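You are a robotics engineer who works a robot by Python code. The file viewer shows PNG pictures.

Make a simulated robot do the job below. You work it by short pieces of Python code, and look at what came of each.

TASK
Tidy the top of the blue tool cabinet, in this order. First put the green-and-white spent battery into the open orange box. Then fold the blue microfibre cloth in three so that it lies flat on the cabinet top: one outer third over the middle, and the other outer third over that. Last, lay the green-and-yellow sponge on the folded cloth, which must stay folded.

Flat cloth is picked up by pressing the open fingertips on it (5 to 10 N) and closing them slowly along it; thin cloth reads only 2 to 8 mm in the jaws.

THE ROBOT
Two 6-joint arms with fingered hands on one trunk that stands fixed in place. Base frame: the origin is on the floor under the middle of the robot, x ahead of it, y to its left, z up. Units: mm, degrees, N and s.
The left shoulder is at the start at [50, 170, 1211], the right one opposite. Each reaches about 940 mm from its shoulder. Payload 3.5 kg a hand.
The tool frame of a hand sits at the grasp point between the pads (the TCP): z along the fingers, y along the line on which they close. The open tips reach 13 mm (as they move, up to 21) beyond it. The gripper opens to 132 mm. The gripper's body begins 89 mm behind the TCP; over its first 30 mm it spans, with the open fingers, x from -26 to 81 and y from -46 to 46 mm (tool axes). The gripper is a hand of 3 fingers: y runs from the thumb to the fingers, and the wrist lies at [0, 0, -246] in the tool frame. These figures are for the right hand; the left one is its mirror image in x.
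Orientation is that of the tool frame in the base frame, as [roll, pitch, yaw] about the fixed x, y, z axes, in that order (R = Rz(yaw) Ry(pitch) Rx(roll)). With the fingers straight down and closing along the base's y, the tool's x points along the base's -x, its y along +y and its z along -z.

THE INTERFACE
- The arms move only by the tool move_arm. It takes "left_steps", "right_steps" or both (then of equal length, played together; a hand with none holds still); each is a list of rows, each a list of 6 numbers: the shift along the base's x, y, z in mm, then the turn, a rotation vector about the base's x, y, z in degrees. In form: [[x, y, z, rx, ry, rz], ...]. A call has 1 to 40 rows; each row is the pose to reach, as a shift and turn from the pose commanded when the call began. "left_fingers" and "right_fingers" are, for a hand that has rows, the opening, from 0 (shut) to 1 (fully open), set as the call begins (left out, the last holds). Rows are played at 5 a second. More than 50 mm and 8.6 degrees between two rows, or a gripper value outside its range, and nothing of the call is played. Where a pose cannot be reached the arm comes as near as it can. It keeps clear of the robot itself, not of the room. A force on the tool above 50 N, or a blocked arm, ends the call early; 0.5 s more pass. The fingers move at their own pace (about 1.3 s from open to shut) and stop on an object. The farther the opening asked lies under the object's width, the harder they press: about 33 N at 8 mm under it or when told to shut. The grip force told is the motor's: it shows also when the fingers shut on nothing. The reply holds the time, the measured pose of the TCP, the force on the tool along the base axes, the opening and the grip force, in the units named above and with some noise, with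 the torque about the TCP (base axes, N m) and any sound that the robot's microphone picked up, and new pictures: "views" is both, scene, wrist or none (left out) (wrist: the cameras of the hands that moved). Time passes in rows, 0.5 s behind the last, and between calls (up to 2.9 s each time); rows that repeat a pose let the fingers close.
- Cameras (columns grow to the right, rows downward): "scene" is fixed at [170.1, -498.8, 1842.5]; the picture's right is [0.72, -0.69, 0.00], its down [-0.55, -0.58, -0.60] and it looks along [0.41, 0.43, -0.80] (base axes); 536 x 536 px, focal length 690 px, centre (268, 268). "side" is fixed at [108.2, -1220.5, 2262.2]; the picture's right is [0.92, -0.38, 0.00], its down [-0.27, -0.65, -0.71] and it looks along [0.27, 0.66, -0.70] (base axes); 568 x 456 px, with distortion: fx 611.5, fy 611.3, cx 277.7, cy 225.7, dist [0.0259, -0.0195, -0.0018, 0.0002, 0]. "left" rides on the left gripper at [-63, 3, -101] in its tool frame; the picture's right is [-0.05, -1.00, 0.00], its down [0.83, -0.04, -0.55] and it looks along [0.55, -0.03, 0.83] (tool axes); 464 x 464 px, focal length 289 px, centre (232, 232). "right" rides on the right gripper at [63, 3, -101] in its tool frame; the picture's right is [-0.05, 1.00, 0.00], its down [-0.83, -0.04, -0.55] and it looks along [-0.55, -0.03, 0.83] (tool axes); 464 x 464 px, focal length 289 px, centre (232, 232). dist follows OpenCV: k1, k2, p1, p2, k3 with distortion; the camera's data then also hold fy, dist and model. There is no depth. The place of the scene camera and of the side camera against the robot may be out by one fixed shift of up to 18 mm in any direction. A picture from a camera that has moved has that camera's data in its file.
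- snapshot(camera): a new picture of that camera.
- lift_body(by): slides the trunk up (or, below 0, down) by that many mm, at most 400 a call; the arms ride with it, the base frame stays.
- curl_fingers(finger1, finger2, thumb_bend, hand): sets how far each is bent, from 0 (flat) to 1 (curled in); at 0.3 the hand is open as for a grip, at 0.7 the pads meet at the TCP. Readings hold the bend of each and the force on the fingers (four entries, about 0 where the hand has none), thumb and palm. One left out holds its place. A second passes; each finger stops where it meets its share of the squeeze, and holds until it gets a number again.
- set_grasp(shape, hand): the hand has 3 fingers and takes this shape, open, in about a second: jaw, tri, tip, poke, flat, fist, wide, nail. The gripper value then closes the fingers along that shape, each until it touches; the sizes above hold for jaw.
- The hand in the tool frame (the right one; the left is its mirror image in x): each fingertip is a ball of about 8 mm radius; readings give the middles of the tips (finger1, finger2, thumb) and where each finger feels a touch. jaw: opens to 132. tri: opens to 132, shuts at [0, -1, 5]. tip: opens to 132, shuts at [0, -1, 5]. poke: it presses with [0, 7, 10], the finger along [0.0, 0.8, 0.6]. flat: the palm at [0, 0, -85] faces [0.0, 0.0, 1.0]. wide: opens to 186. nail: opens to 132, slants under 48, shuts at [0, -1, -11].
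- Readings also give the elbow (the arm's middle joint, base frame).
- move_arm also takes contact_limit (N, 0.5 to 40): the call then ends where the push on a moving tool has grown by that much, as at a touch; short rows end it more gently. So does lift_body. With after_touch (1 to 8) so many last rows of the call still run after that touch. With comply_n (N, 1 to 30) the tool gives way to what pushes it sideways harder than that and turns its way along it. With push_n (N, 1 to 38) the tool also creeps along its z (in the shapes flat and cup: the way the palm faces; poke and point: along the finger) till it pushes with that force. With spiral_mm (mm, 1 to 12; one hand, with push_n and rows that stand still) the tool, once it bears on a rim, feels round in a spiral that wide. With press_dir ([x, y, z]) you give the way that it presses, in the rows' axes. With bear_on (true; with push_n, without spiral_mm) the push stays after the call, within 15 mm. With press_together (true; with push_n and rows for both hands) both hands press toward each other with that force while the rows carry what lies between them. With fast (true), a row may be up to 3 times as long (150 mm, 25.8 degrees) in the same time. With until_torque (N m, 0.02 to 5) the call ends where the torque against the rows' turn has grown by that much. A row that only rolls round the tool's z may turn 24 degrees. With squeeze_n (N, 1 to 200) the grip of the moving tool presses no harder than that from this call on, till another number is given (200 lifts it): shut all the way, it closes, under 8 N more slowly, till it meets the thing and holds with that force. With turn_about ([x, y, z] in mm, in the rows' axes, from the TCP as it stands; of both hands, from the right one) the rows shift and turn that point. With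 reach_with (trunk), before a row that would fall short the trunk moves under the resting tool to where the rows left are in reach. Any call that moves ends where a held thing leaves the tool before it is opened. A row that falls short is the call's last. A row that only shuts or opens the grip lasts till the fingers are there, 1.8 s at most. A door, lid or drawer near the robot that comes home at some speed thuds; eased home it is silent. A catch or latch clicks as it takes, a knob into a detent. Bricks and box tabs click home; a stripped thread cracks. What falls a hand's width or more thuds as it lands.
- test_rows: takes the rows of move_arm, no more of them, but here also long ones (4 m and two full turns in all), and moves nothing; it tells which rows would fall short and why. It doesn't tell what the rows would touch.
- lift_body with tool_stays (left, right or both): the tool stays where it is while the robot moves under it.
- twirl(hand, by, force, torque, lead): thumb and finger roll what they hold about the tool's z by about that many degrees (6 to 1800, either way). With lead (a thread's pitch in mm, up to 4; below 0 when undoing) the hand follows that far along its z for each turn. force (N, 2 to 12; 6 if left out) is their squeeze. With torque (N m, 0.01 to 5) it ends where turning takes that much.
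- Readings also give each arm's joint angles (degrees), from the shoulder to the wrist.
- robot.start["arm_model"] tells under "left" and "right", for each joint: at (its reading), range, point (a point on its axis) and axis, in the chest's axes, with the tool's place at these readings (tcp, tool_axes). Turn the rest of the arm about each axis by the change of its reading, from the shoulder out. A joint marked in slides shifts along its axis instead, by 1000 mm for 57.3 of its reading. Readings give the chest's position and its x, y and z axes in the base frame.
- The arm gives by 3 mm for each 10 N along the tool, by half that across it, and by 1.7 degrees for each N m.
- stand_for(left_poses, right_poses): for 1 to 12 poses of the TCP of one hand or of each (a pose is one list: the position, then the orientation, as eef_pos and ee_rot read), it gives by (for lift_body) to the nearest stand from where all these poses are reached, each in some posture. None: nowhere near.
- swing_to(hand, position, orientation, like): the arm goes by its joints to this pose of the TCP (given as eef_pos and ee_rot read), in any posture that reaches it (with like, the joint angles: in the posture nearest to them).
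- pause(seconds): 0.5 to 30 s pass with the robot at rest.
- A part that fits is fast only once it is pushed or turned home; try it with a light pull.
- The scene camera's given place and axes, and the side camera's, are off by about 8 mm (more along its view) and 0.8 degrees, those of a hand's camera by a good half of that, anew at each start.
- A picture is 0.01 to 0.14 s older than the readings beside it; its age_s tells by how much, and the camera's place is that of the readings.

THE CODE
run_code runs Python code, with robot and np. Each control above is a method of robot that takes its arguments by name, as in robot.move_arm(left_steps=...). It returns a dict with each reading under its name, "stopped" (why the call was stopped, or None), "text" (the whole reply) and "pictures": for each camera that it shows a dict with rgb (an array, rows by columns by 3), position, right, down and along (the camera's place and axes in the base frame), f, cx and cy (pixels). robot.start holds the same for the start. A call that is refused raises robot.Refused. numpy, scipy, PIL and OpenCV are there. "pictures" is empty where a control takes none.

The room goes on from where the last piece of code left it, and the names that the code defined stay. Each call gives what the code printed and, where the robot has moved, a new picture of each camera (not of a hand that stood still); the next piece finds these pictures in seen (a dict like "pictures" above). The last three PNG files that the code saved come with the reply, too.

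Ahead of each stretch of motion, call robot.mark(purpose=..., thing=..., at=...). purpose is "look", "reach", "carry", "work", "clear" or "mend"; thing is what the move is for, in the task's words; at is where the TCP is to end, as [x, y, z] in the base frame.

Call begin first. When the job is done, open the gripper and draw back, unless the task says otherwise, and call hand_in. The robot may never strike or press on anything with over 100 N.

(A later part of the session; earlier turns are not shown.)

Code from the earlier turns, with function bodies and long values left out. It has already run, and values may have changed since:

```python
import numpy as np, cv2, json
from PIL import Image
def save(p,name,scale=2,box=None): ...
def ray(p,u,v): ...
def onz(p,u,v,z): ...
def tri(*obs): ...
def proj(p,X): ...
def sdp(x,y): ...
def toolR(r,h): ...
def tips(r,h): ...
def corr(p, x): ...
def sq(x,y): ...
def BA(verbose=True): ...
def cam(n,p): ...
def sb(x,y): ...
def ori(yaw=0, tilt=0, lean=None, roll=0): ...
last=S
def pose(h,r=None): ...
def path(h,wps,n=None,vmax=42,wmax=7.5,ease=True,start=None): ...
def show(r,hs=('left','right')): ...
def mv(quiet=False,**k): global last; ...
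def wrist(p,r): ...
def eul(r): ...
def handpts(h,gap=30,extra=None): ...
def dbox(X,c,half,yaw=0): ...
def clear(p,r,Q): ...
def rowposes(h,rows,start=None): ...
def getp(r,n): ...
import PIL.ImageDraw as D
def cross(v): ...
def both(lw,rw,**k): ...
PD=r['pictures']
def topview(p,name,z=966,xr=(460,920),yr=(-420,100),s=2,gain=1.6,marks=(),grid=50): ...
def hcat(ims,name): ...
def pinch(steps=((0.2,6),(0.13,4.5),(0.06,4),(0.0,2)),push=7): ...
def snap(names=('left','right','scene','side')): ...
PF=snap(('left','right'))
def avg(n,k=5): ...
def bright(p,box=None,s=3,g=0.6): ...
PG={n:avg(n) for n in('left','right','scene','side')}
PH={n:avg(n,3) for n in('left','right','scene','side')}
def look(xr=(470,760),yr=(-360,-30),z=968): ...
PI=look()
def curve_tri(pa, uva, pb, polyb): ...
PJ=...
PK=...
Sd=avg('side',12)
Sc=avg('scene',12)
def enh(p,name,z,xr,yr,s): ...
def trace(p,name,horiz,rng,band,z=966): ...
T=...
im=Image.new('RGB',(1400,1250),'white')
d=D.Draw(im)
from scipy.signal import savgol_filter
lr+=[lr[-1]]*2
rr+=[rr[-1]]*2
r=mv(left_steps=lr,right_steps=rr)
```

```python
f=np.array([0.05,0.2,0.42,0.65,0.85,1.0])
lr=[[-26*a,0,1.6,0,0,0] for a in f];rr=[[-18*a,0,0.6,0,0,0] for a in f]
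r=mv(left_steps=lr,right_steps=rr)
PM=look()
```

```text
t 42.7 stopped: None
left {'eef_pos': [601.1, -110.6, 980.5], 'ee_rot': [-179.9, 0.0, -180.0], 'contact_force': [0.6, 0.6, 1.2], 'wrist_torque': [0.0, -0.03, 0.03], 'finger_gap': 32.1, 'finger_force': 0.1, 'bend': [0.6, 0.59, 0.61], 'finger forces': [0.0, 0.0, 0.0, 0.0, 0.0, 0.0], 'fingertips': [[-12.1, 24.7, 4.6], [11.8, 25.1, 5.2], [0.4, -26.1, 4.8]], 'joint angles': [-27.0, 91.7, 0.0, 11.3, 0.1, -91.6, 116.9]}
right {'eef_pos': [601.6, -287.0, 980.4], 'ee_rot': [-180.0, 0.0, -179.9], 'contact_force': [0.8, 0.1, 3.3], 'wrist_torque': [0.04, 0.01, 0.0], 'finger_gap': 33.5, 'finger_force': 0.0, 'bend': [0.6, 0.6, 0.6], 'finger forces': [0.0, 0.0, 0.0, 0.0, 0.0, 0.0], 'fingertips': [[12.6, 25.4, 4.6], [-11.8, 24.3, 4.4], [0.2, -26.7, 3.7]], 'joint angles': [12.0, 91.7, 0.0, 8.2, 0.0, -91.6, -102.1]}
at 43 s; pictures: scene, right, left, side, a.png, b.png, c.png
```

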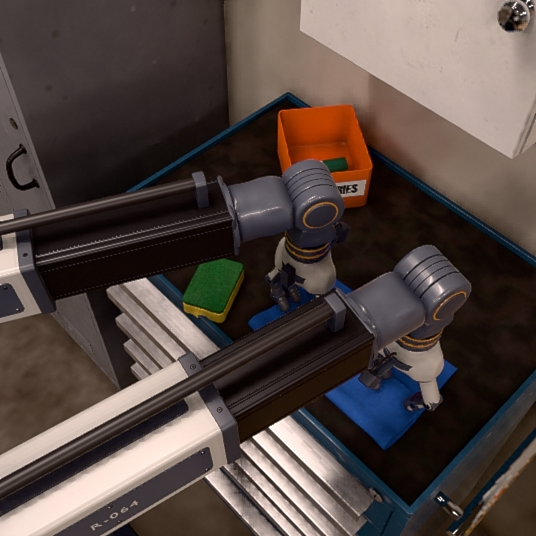

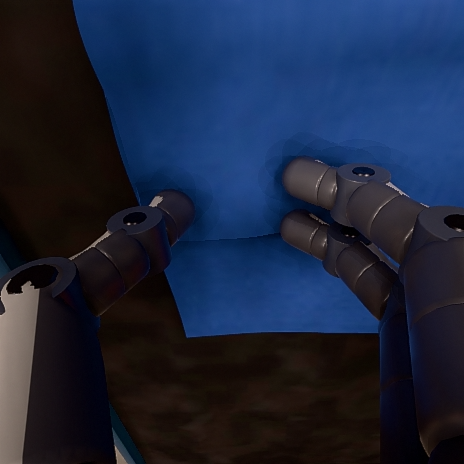

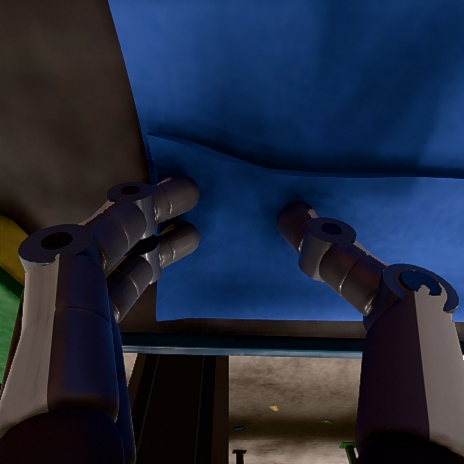

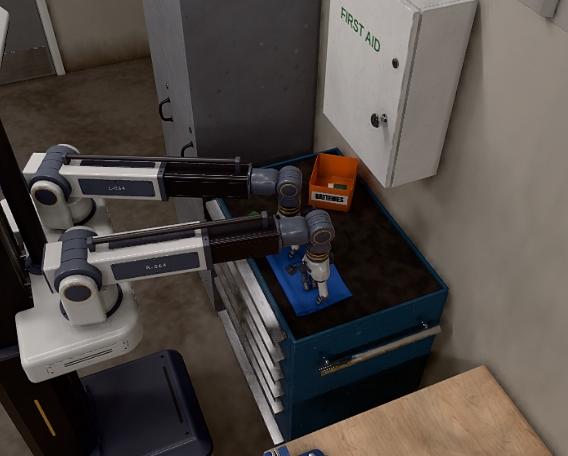

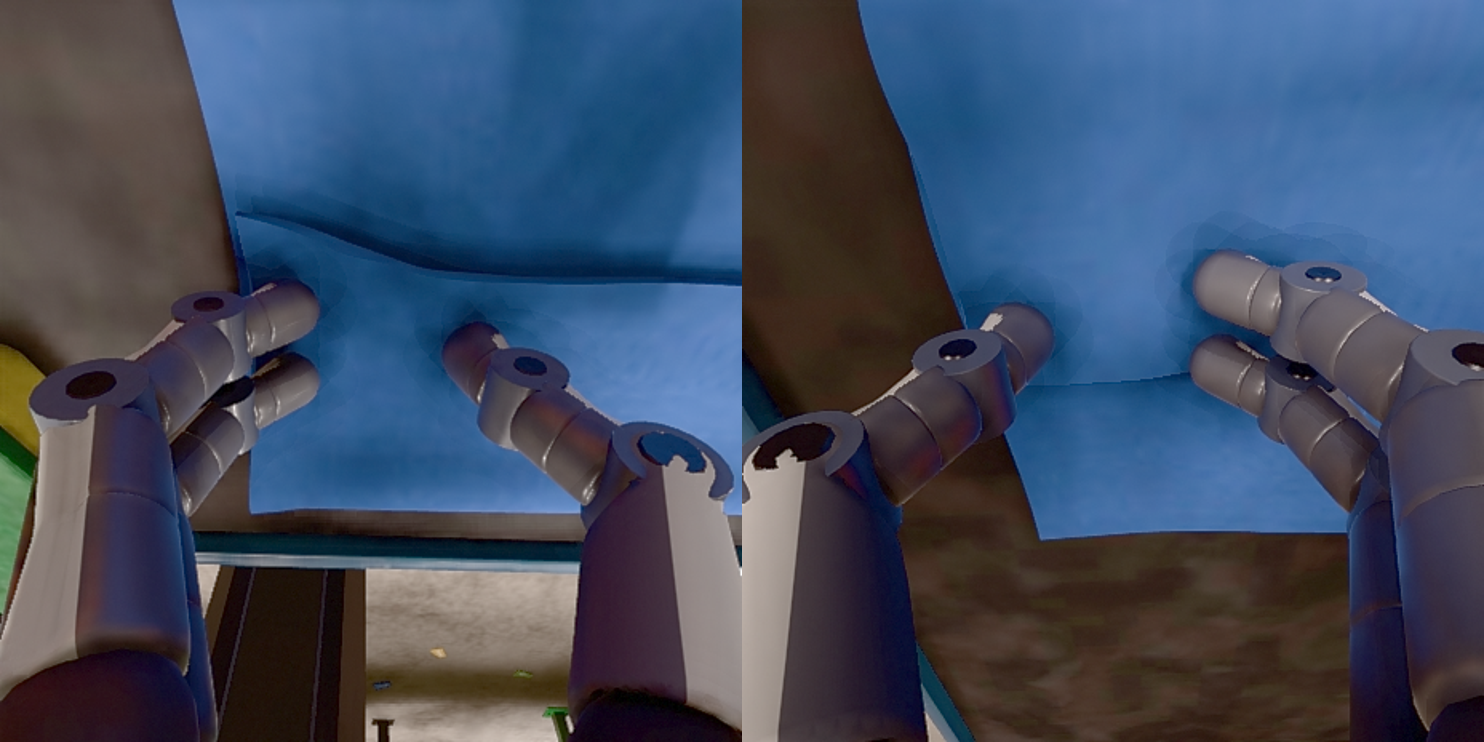

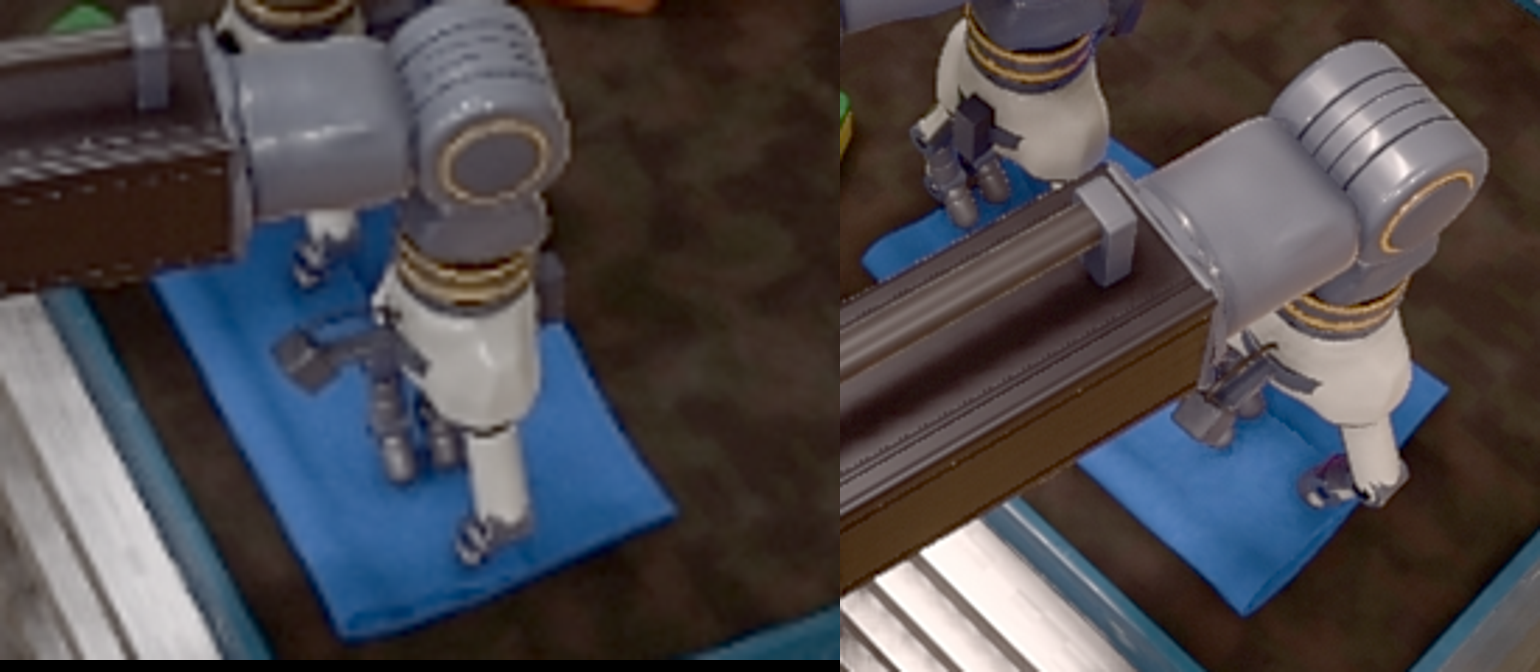

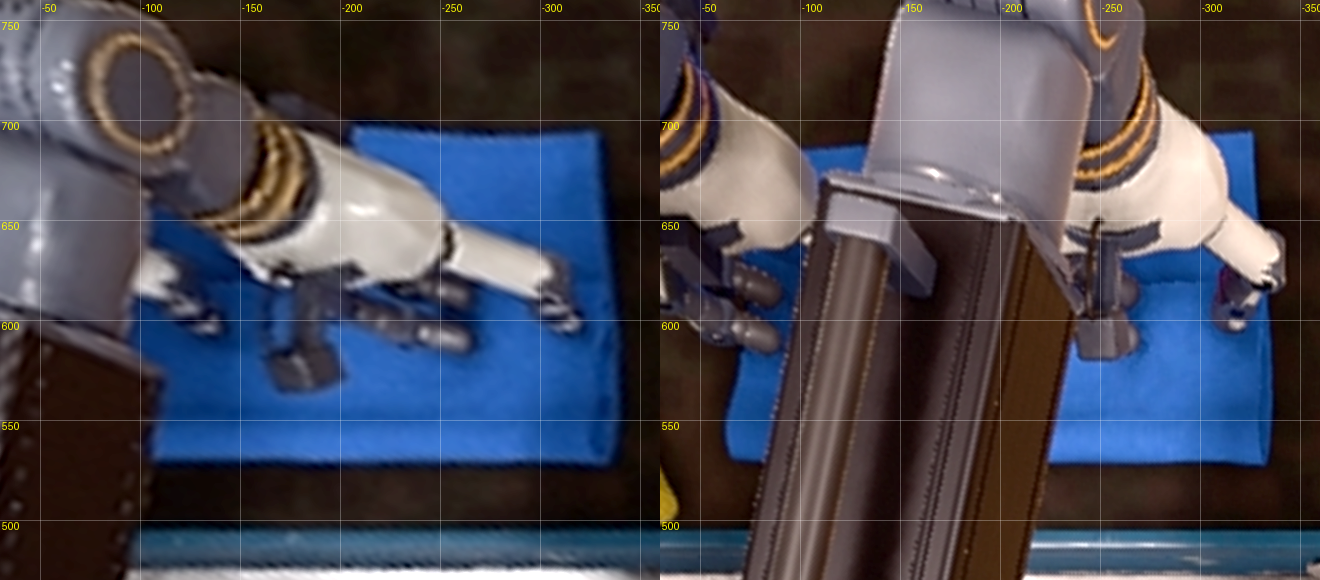

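```python
robot.mark(purpose='reach',thing='blue microfibre cloth',at=[678,-101,976])
lr,rr=both([([606,-110,1000],ori(0)),([645,-105,1014],ori(0)),([676,-101,1008],ori(0))],[([606,-287,1000],ori(0)),([648,-288,1014],ori(0)),([683,-289,1008],ori(0))],vmax=18)
t=robot.test_rows(left_steps=lr,right_steps=rr)['text'];print(len(lr),t)
if t.startswith('every row'):
    r=mv(left_steps=lr,right_steps=rr)
    PN=look()
    mk=np.vstack([tips(last,'left'),tips(last,'right')]);print(mk.round(1))
    hcat([topview(PN['left'],'left',z=965,xr=(590,740),yr=(-200,-40),s=4,marks=mk,grid=20),topview(PN['right'],'right',z=965,xr=(590,740),yr=(-360,-200),s=4,marks=mk,grid=20)],'a.png')
```

```text
8 every row is in reach
left fingertips at the last pose, as now bent (base frame): [[688.0, -75.0, 1003.0], [664.0, -75.0, 1003.0], [676.0, -126.0, 1003.0]]
right fingertips at the last pose, as now bent (base frame): [[671.0, -265.0, 1002.0], [695.0, -265.0, 1002.0], [683.0, -317.0, 1003.0]]
t 44.7 stopped: None
left {'eef_pos': [676.7, -99.9, 1009.3], 'ee_rot': [-179.9, -0.1, -180.0], 'contact_force': [0.6, 0.9, 0.2], 'wrist_torque': [0.02, -0.01, -0.02], 'finger_gap': 36.3, 'finger_force': 0.1, 'bend': [0.6, 0.59, 0.59], 'finger forces': [0.1, 0.0, 0.0, 0.0, 0.0, 0.1], 'fingertips': [[-12.1, 24.7, 4.6], [11.9, 25.6, 5.2], [-0.3, -27.5, 4.1]], 'joint angles': [-23.2, 93.8, 0.0, 15.0, 0.2, -93.9, 113.2]}
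right {'eef_pos': [683.7, -289.0, 1005.9], 'ee_rot': [-179.9, -0.1, -179.9], 'contact_force': [-0.8, 0.3, -0.1], 'wrist_torque': [0.01, 0.03, 0.02], 'finger_gap': 33.8, 'finger_force': 0.0, 'bend': [0.59, 0.6, 0.6], 'finger forces': [0.0, 0.0, 0.0, 0.1, 0.0, 0.1], 'fingertips': [[12.0, 25.9, 4.6], [-12.2, 24.8, 6.1], [-0.1, -26.0, 3.8]], 'joint angles': [10.6, 93.9, 0.0, 12.9, -0.1, -94.0, -100.6]}
[[ 688.8  -75.2 1004.6]
 [ 664.8  -74.3 1004.1]
 [ 677.  -127.4 1005.2]
 [ 671.6 -263.1 1001.3]
 [ 695.8 -264.2  999.7]
 [ 683.8 -315.  1002.1]]
at 45 s; pictures: scene, right, left, side, b.png, c.png, a.png
```

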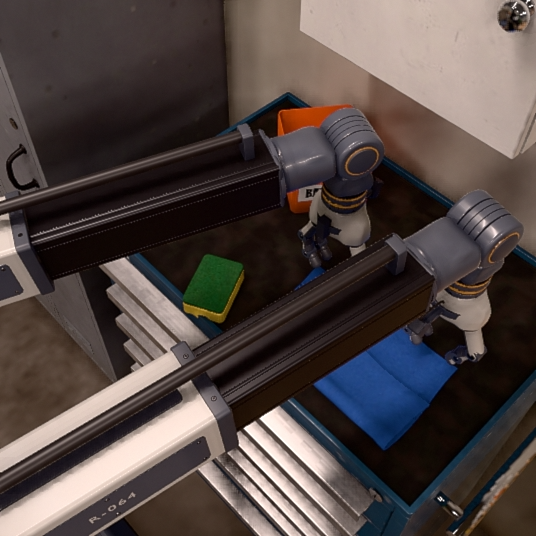

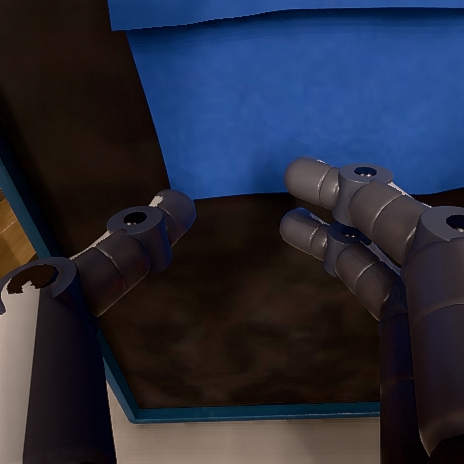

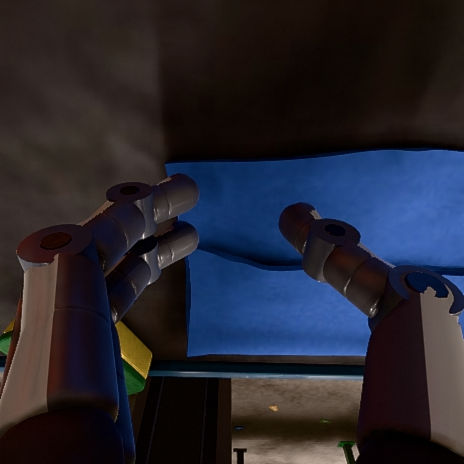

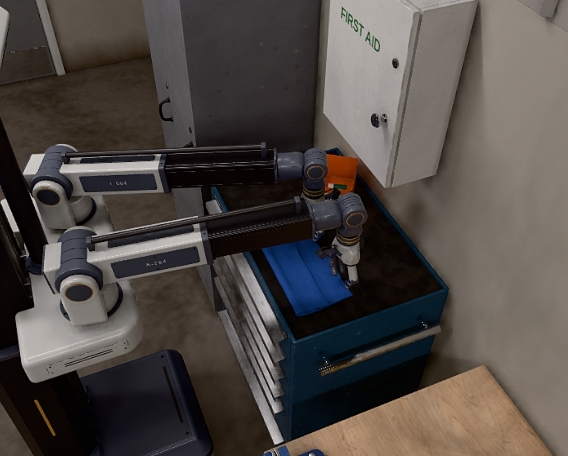

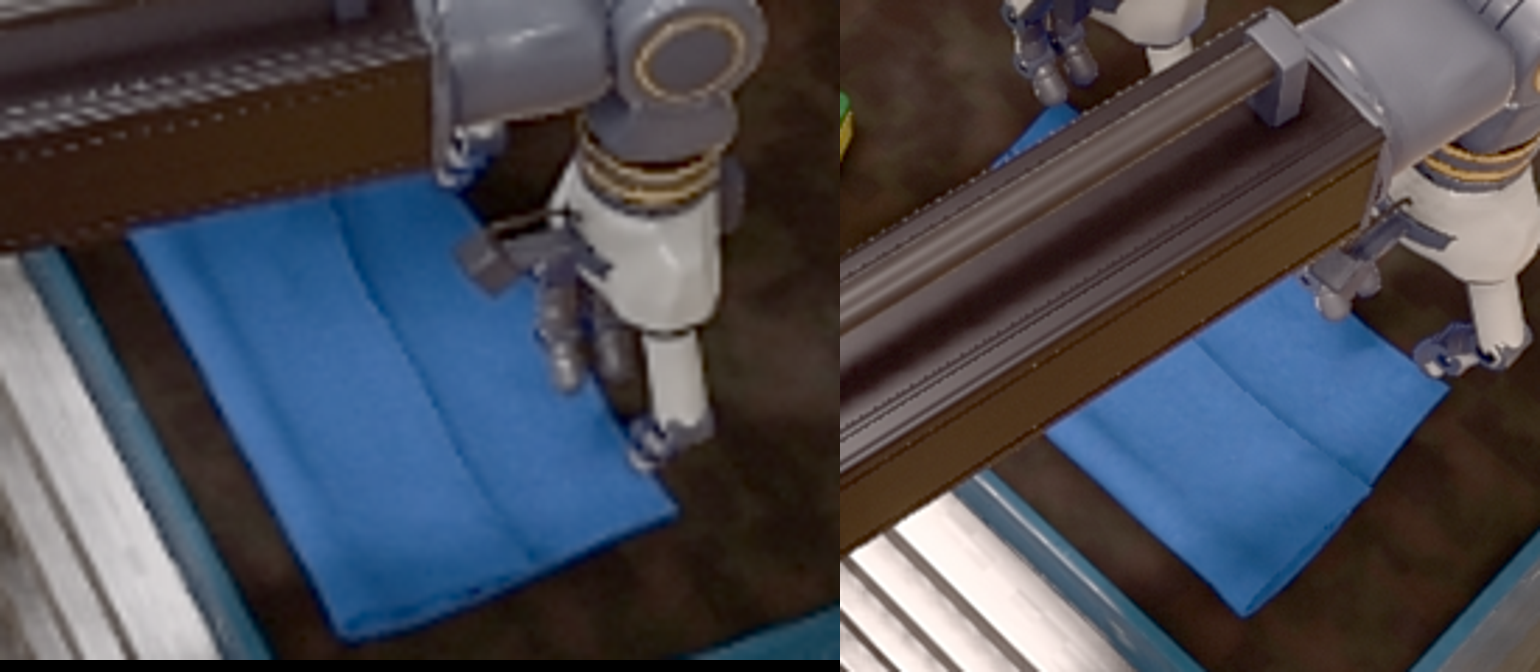

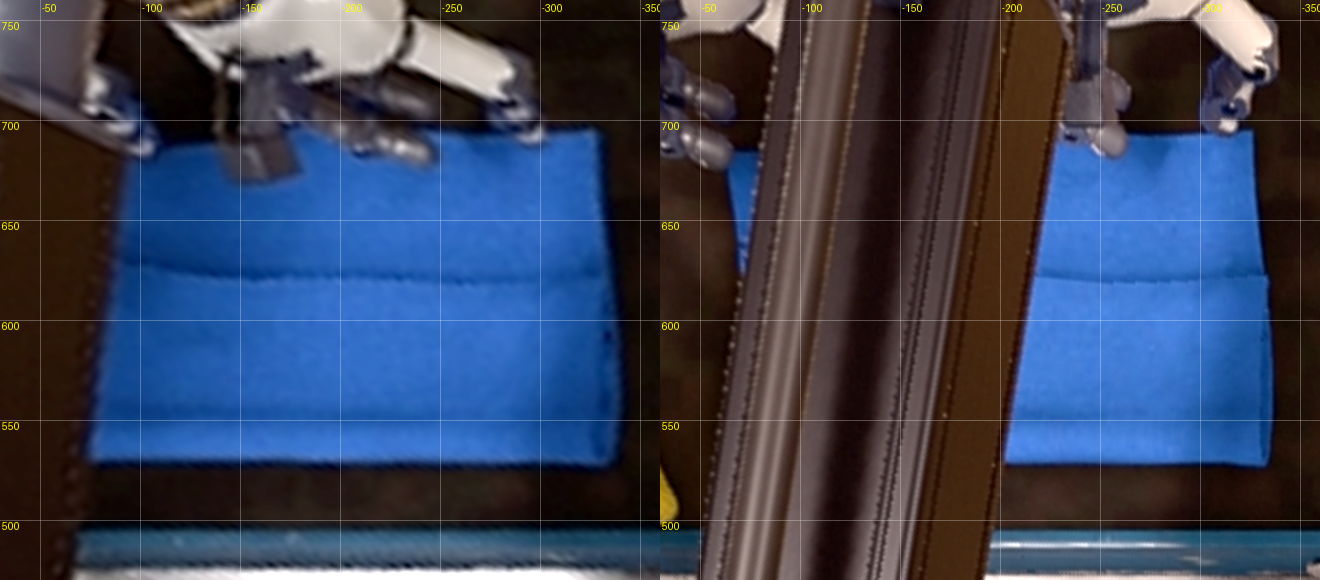

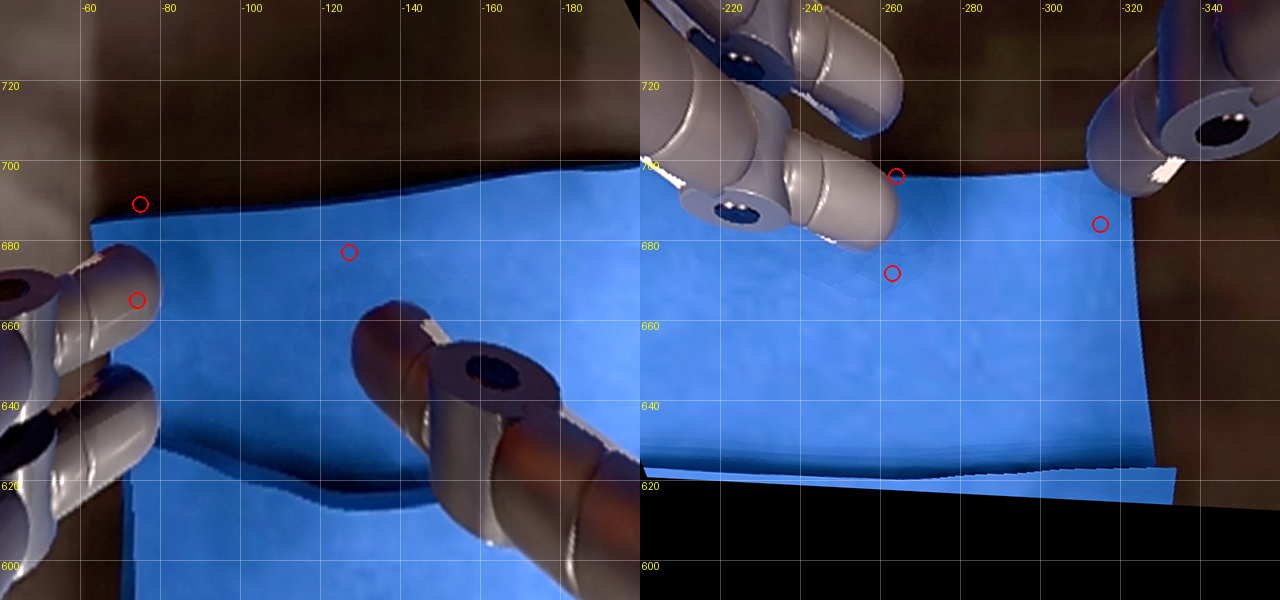

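```python
lr,rr=both([([676.5,-102,980],ori(1))],[([684.5,-286.5,980],ori(0))],vmax=14)
r=mv(left_steps=lr,right_steps=rr)
r=mv(left_steps=[[0]*6]*4,right_steps=[[0]*6]*4,push_n=7)
r=pinch()
show(r)
robot.mark(purpose='work',thing='blue microfibre cloth',at=[570,-113,1000])
rows=[[0,0,4,0,0,0],[-1,0,11,0,0,0],[-4,0,19,0,0,0],[-8,0,27,0,0,0],[-14,0,34,0,0,0]]
r=mv(left_steps=rows,right_steps=rows)
PO=look()
```

```text
t 45.8 stopped: None
left {'eef_pos': [675.0, -102.5, 978.2], 'ee_rot': [179.7, 0.1, -179.2], 'contact_force': [0.6, -0.6, 0.8], 'wrist_torque': [-0.04, 0.0, -0.02], 'finger_gap': 36.3, 'finger_force': 5.6, 'bend': [0.6, 0.59, 0.59], 'finger forces': [0.0, 0.1, 0.0, 0.1, 0.0, 0.0], 'fingertips': [[-12.1, 24.7, 4.6], [11.9, 25.6, 5.2], [-0.3, -27.5, 4.1]], 'joint angles': [-23.6, 91.3, 0.0, 15.0, -0.3, -91.3, 114.5]}
right {'eef_pos': [684.5, -287.1, 980.9], 'ee_rot': [180.0, 0.7, 179.6], 'contact_force': [0.1, 0.9, 0.6], 'wrist_torque': [0.01, 0.0, -0.04], 'finger_gap': 33.8, 'finger_force': 0.2, 'bend': [0.59, 0.6, 0.6], 'finger forces': [0.0, 0.1, 0.1, 0.1, 0.1, 0.0], 'fingertips': [[12.0, 25.9, 4.6], [-12.2, 24.8, 6.1], [-0.1, -26.0, 3.8]], 'joint angles': [10.4, 91.7, 0.0, 12.7, 0.1, -91.0, -100.0]}
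t 46.7 stopped: stopped in row 3 (left hand): the held thing left the tool; the commanded pose is now the measured one
left {'eef_pos': [676.3, -103.1, 976.9], 'ee_rot': [179.7, 0.1, -179.2], 'contact_force': [-0.5, -0.2, 2.3], 'wrist_torque': [0.01, -0.05, 0.0], 'finger_gap': 33.4, 'finger_force': 0.1, 'bend': [0.6, 0.6, 0.6], 'finger forces': [0.0, 0.0, 0.1, 0.0, 0.0, 0.1], 'fingertips': [[-12.1, 24.7, 4.6], [12.9, 24.8, 5.0], [0.0, -24.9, 4.4]], 'joint angles': [-23.6, 91.2, 0.0, 15.0, -0.3, -91.1, 114.5]}
right {'eef_pos': [685.5, -285.2, 980.1], 'ee_rot': [180.0, 0.7, 179.6], 'contact_force': [0.0, -0.4, 0.1], 'wrist_torque': [0.01, 0.01, 0.02], 'finger_gap': 33.9, 'finger_force': 0.1, 'bend': [0.59, 0.6, 0.6], 'finger forces': [0.0, 0.0, 0.0, 0.0, 0.0, 0.0], 'fingertips': [[12.0, 25.9, 4.6], [-12.2, 24.8, 6.1], [-0.1, -26.0, 3.8]], 'joint angles': [10.4, 91.5, 0.0, 12.7, 0.1, -90.8, -99.9]}
stopped in row 2 (right hand): the held thing left the tool; the commanded pose is now the measured one [([676.3, -107.9, 974.7], [0.4, -0.5, 1.8], 12.7, 14.4, [0.0, 0.0, 0.0, 0.0, 0.0, 0.1]), ([685.4, -281.1, 976.4], [-0.5, -0.3, 4.2], 24.1, 0.0, [0.1, 0.1, 0.0, 0.0, 0.0, 0.0])]
None [([676.6, -113.3, 975.9], [-0.2, 0.4, 8.5], 17.6, 0.1, [0.0, 0.0, 0.1, 0.0, 0.1, 0.0]), ([685.1, -275.4, 973.8], [0.4, 0.4, 2.6], 12.6, 7.8, [0.0, 0.1, 0.0, 0.1, 0.0, 0.1])]
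None [([676.6, -116.8, 974.7], [-0.2, 1.7, 2.7], 13.0, 25.6, [0.0, 0.0, 0.0, 0.1, 0.1, 0.0]), ([685.5, -272.5, 974.5], [-0.5, -1.1, 6.3], 6.6, 2.8, [0.0, 0.1, 0.0, 0.1, 0.0, 0.0])]
None [([675.5, -117.3, 974.0], [-0.9, 0.6, 4.3], 11.6, 33.3, [0.0, 0.1, 0.0, 0.1, 0.0, 0.0]), ([684.9, -269.4, 974.0], [0.2, -1.5, 4.8], 4.7, 33.0, [0.0, 0.0, 0.0, 0.0, 0.0, 0.0])]
t 50.9 stopped: None
left {'eef_pos': [675.5, -117.3, 974.0], 'ee_rot': [179.6, 0.1, -179.1], 'contact_force': [-0.9, 0.6, 4.3], 'wrist_torque': [0.05, 0.04, -0.02], 'finger_gap': 11.6, 'finger_force': 33.3, 'bend': [0.71, 0.71, 0.68], 'finger forces': [0.0, 0.1, 0.0, 0.1, 0.0, 0.0], 'fingertips': [[-12.6, 8.7, 2.9], [12.1, 8.4, 2.9], [-0.2, -5.5, -0.1]], 'joint angles': [-24.9, 90.8, 0.0, 15.4, -0.4, -90.8, 115.8]}
right {'eef_pos': [684.9, -269.4, 974.0], 'ee_rot': [-179.9, 0.8, 179.5], 'contact_force': [0.2, -1.5, 4.8], 'wrist_torque': [-0.02, 0.0, 0.02], 'finger_gap': 4.7, 'finger_force': 33.0, 'bend': [0.72, 0.72, 0.7], 'finger forces': [0.0, 0.0, 0.0, 0.0, 0.0, 0.0], 'fingertips': [[12.2, 5.5, 3.5], [-12.4, 4.7, 3.0], [-0.5, -4.6, 1.4]], 'joint angles': [8.9, 91.0, 0.0, 12.5, 0.0, -90.2, -98.5]}
t 52.2 stopped: None
left {'eef_pos': [663.3, -118.3, 1004.3], 'ee_rot': [179.7, 0.1, -179.1], 'contact_force': [-0.2, 0.6, -0.6], 'wrist_torque': [-0.01, -0.01, 0.0], 'finger_gap': 10.9, 'finger_force': 32.9, 'bend': [0.71, 0.71, 0.68], 'finger forces': [0.0, 0.1, 0.0, 0.0, 0.0, 0.0], 'fingertips': [[-12.4, 8.2, 3.0], [11.8, 7.7, 2.3], [-0.2, -5.5, -0.1]], 'joint angles': [-25.4, 93.5, 0.0, 14.7, -0.3, -93.4, 116.3]}
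right {'eef_pos': [670.8, -269.0, 1006.0], 'ee_rot': [180.0, 0.8, 179.6], 'contact_force': [0.0, -0.2, -0.3], 'wrist_torque': [0.01, 0.01, 0.02], 'finger_gap': 3.9, 'finger_force': 33.1, 'bend': [0.72, 0.72, 0.7], 'finger forces': [0.0, 0.0, 0.0, 0.0, 0.1, 0.1], 'fingertips': [[12.2, 5.5, 3.5], [-12.4, 4.7, 3.0], [-0.5, -4.6, 1.4]], 'joint angles': [9.1, 93.8, 0.0, 11.8, 0.1, -93.1, -98.6]}
at 53 s; pictures: scene, right, left, side, a.png, b.png, c.png
```

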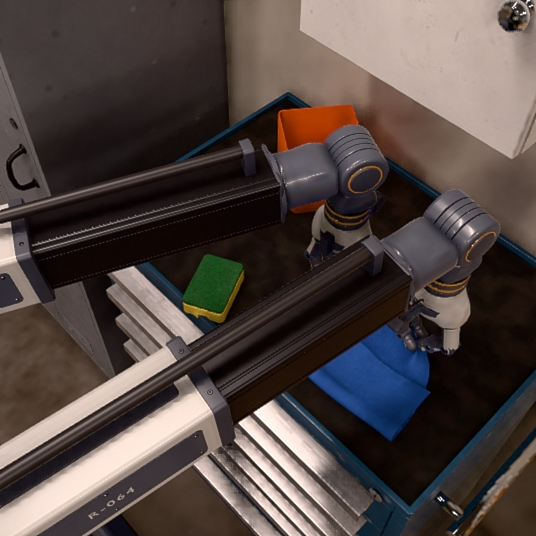

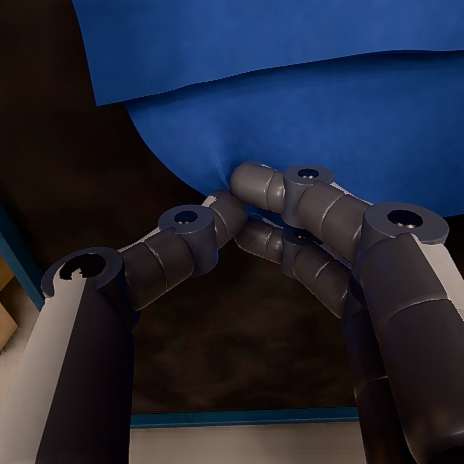

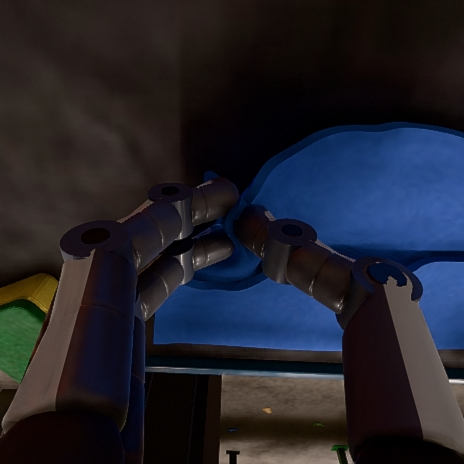

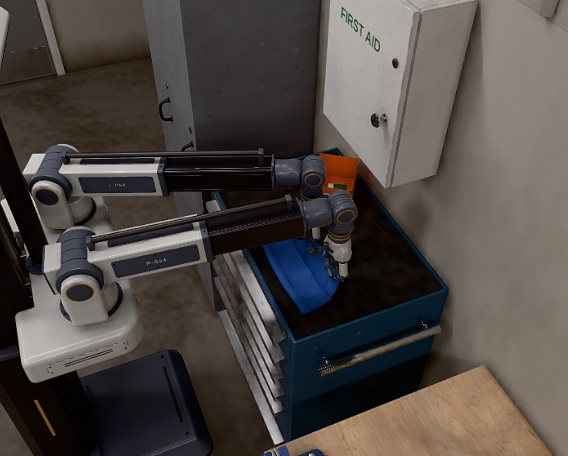

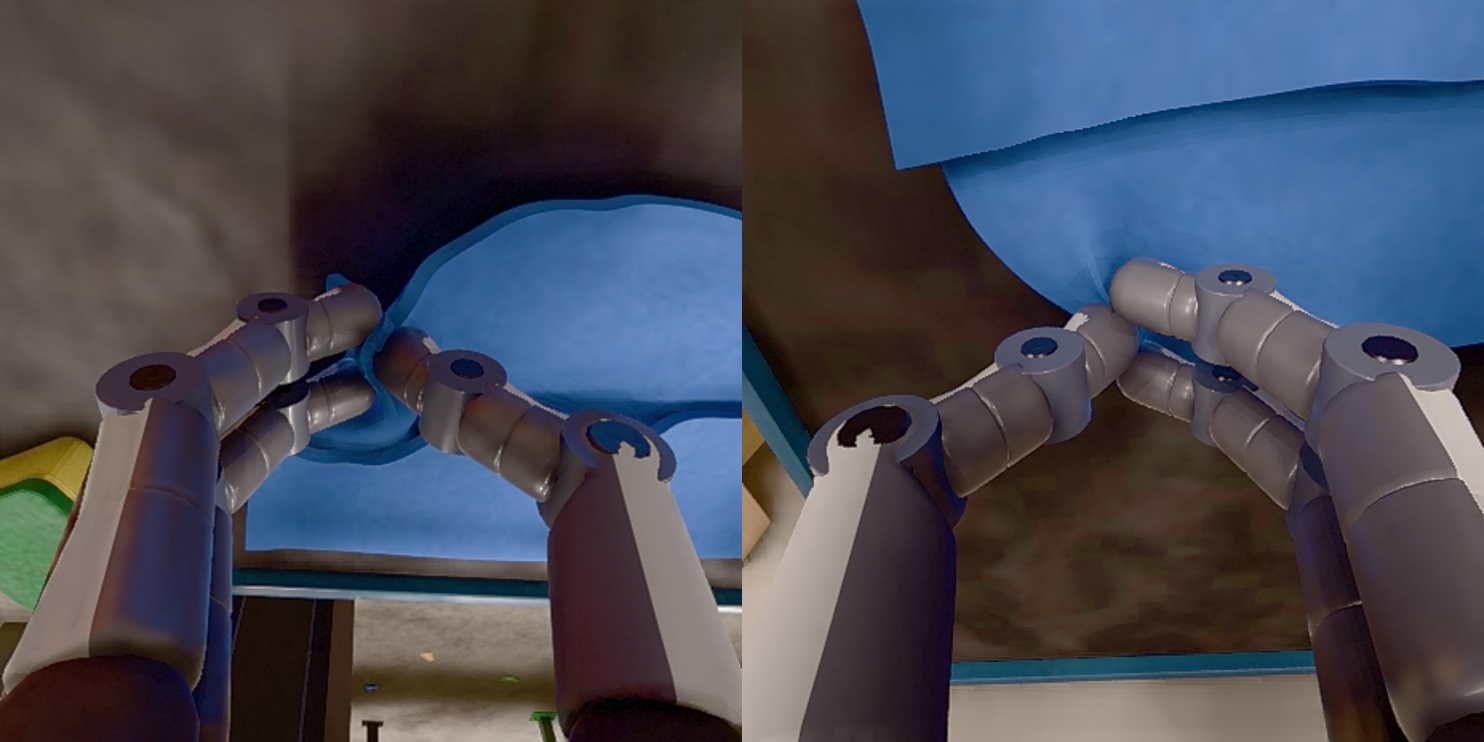

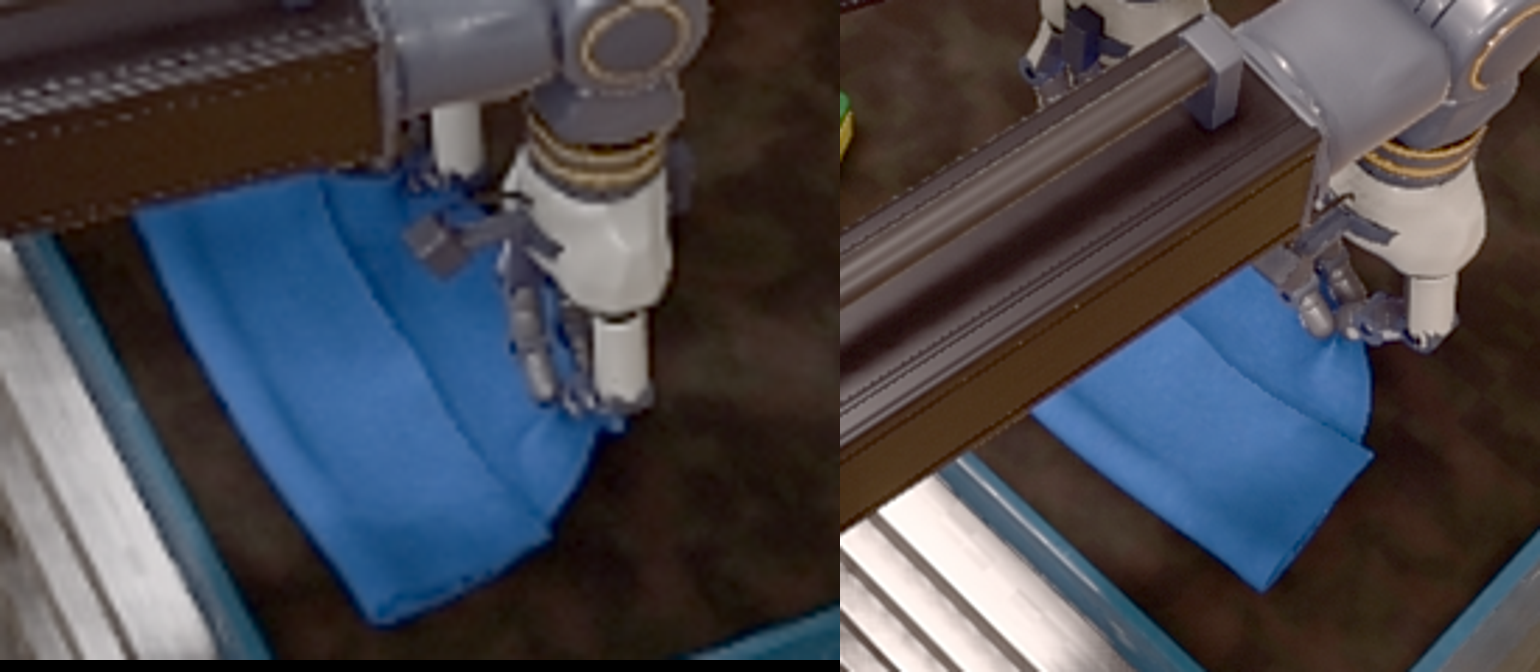

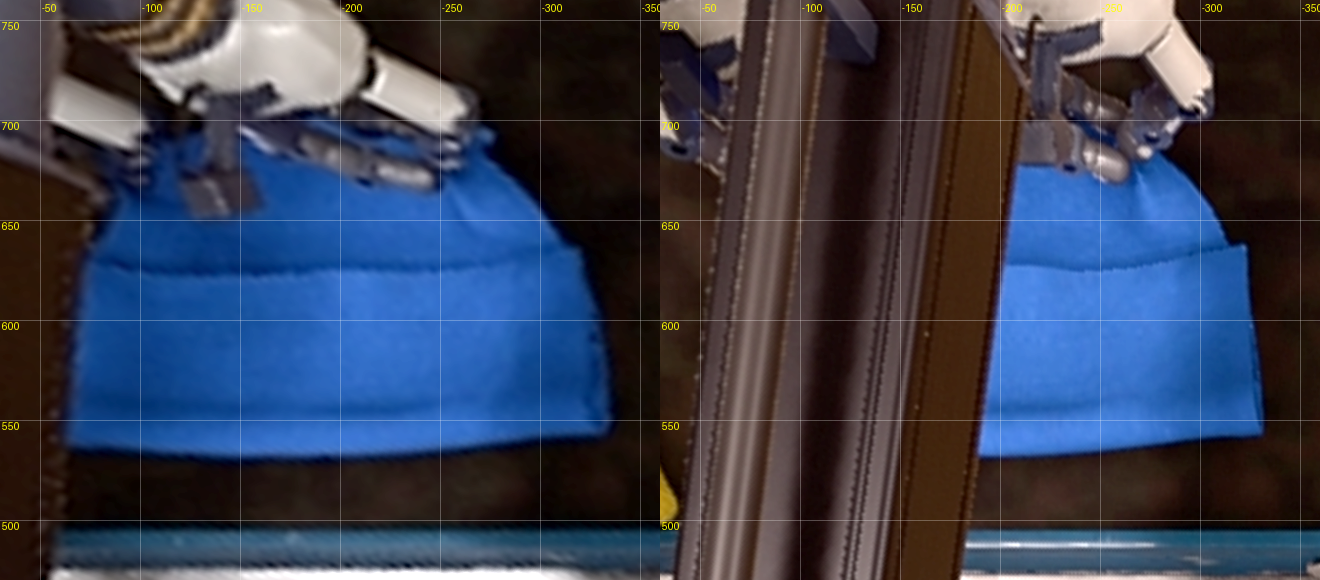

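```python
lr,rr=both([([632,-114,1020],ori(0,10,0)),([588,-112,1010],ori(0,23,0))],[([636,-276,1020],ori(0,10,0)),([590,-281,1010],ori(0,23,0))],vmax=13,wmax=4)
t=robot.test_rows(left_steps=lr,right_steps=rr)['text'];print(len(lr),t)
if t.startswith('every row'):
    r=mv(left_steps=lr,right_steps=rr)
    PP=look()
```

```text
7 every row is in reach
left fingertips at the last pose, as now bent (base frame): [[599.0, -105.0, 1013.0], [577.0, -105.0, 1003.0], [587.0, -119.0, 1011.0]]
right fingertips at the last pose, as now bent (base frame): [[580.0, -277.0, 1002.0], [603.0, -277.0, 1011.0], [591.0, -287.0, 1009.0]]
t 55.5 stopped: None
left {'eef_pos': [587.8, -112.4, 1009.6], 'ee_rot': [-180.0, 22.8, -179.9], 'contact_force': [0.3, 0.1, -0.9], 'wrist_torque': [0.0, 0.03, 0.01], 'finger_gap': 10.6, 'finger_force': 33.1, 'bend': [0.71, 0.71, 0.68], 'finger forces': [0.0, 0.1, 0.0, 0.0, 0.0, 0.0], 'fingertips': [[-12.4, 8.2, 3.0], [12.0, 8.4, 1.1], [-0.2, -5.5, -0.1]], 'joint angles': [-32.6, 93.1, 0.0, 5.9, -12.7, -73.8, 124.2]}
right {'eef_pos': [590.6, -281.6, 1009.5], 'ee_rot': [-179.9, 22.6, -179.9], 'contact_force': [-0.2, -0.4, 0.0], 'wrist_torque': [0.0, -0.01, 0.0], 'finger_gap': 3.8, 'finger_force': 33.1, 'bend': [0.72, 0.72, 0.7], 'finger forces': [0.1, 0.0, 0.1, 0.0, 0.0, 0.1], 'fingertips': [[12.2, 5.5, 3.5], [-12.4, 4.7, 3.0], [-0.5, -4.6, 1.4]], 'joint angles': [14.0, 93.4, 0.0, 2.2, 5.4, -71.4, -104.8]}
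at 56 s; pictures: scene, right, left, side, a.png, b.png, c.png
```

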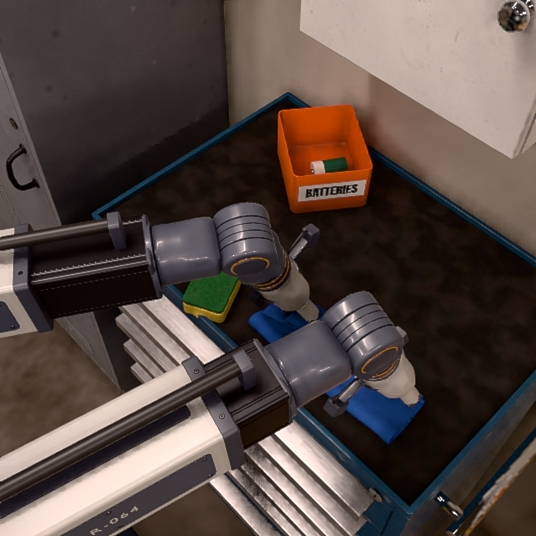

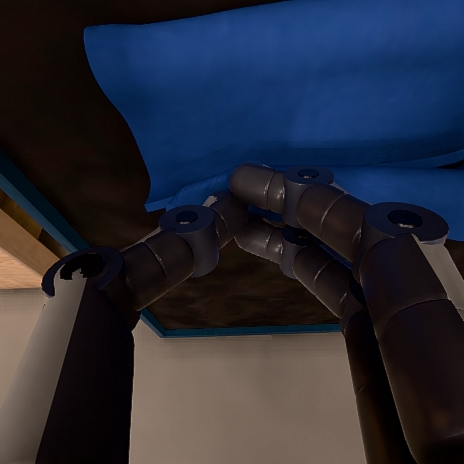

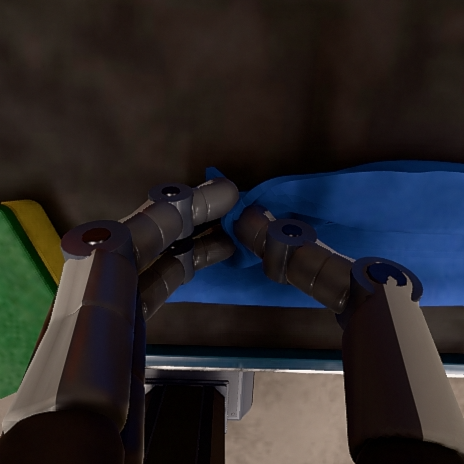

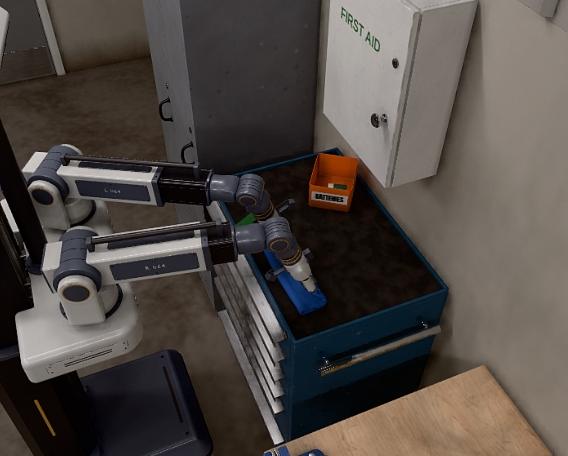

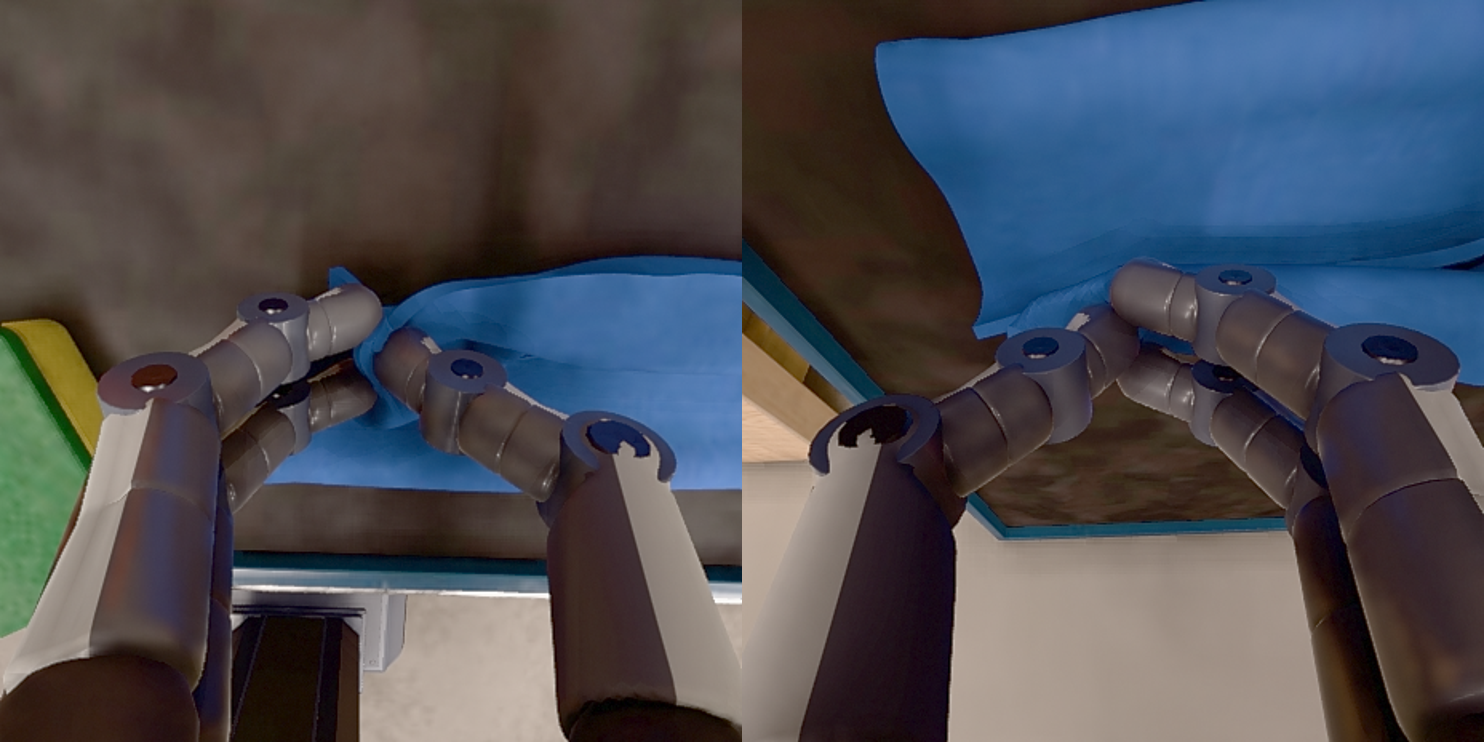

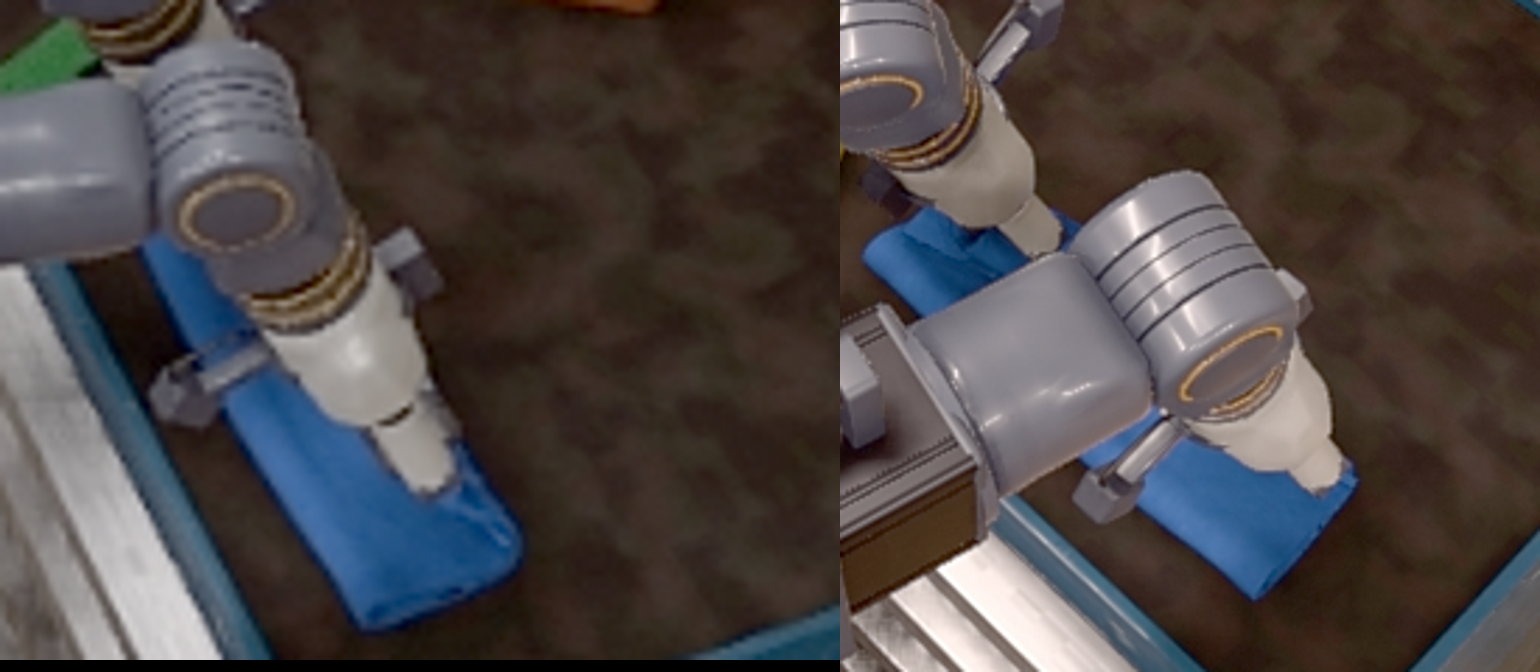

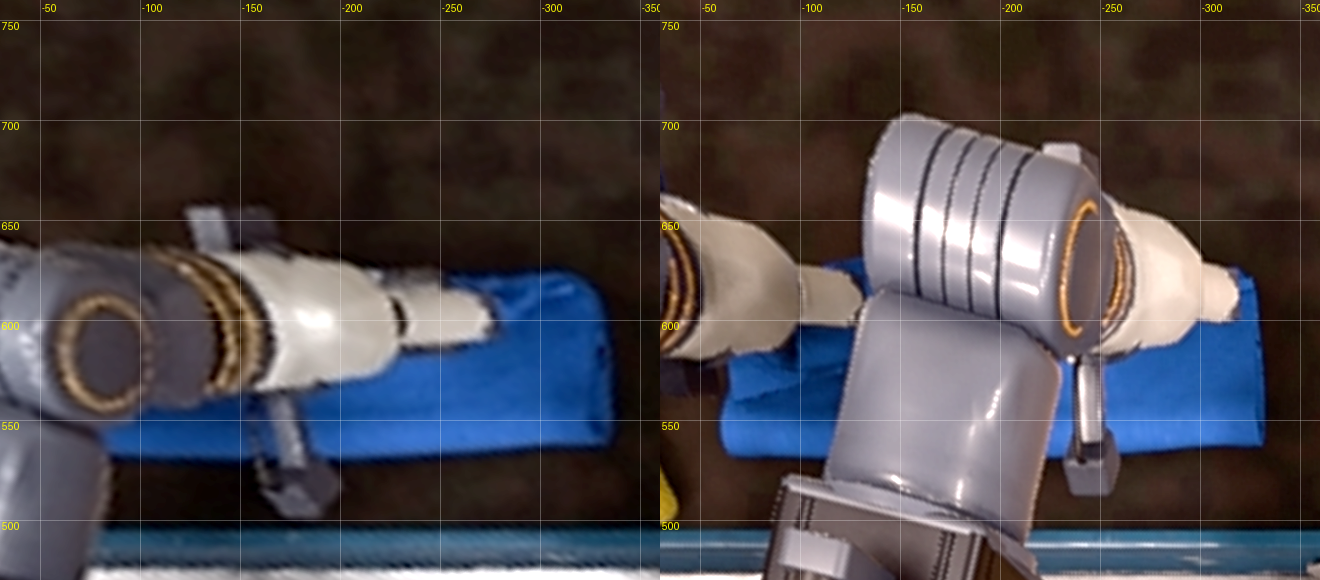

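```python
Sc=avg('scene',8);Sd=avg('side',8)
hcat([bright(Sc,(240,285,330,350),8,0.6),bright(Sc,(365,380,440,450),8,0.6)],'a.png')
hcat([bright(PP['right'],(70,0,464,260),3,0.55)],'b.png')
hcat([bright(PP['left'],(140,130,464,330),3.2,0.55),bright(Sd,(290,275,335,320),10,0.6)],'c.png')
Lk,Rk,Sk,Dk=[cam(n,PP[n]) for n in('left','right','scene','side')]
print('flap1 corner R',tri((Rk,146,210),(Sk,424,402)))
print('crease1 R',tri((Rk,85,30),(Sk,389,444)))
for uv in[(400,160),(460,163),(330,171),(400,171)]:
    print(uv,[onz(Lk,*uv,z).round().tolist() for z in(965,980,995)])
```

```text
flap1 corner R (array([ 611.7, -327.6,  985.9]), [1.3, 1.3])
crease1 R (array([ 542.3, -330.5,  961.8]), [0.8, 0.8])
(400, 160) [[619.0, -205.0, 965.0], [618.0, -196.0, 980.0], [617.0, -187.0, 995.0]]
(460, 163) [[619.0, -240.0, 965.0], [618.0, -228.0, 980.0], [617.0, -216.0, 995.0]]
(330, 171) [[611.0, -166.0, 965.0], [611.0, -161.0, 980.0], [610.0, -156.0, 995.0]]
(400, 171) [[613.0, -206.0, 965.0], [613.0, -197.0, 980.0], [612.0, -188.0, 995.0]]
at 56 s; pictures: a.png, b.png, c.png
```

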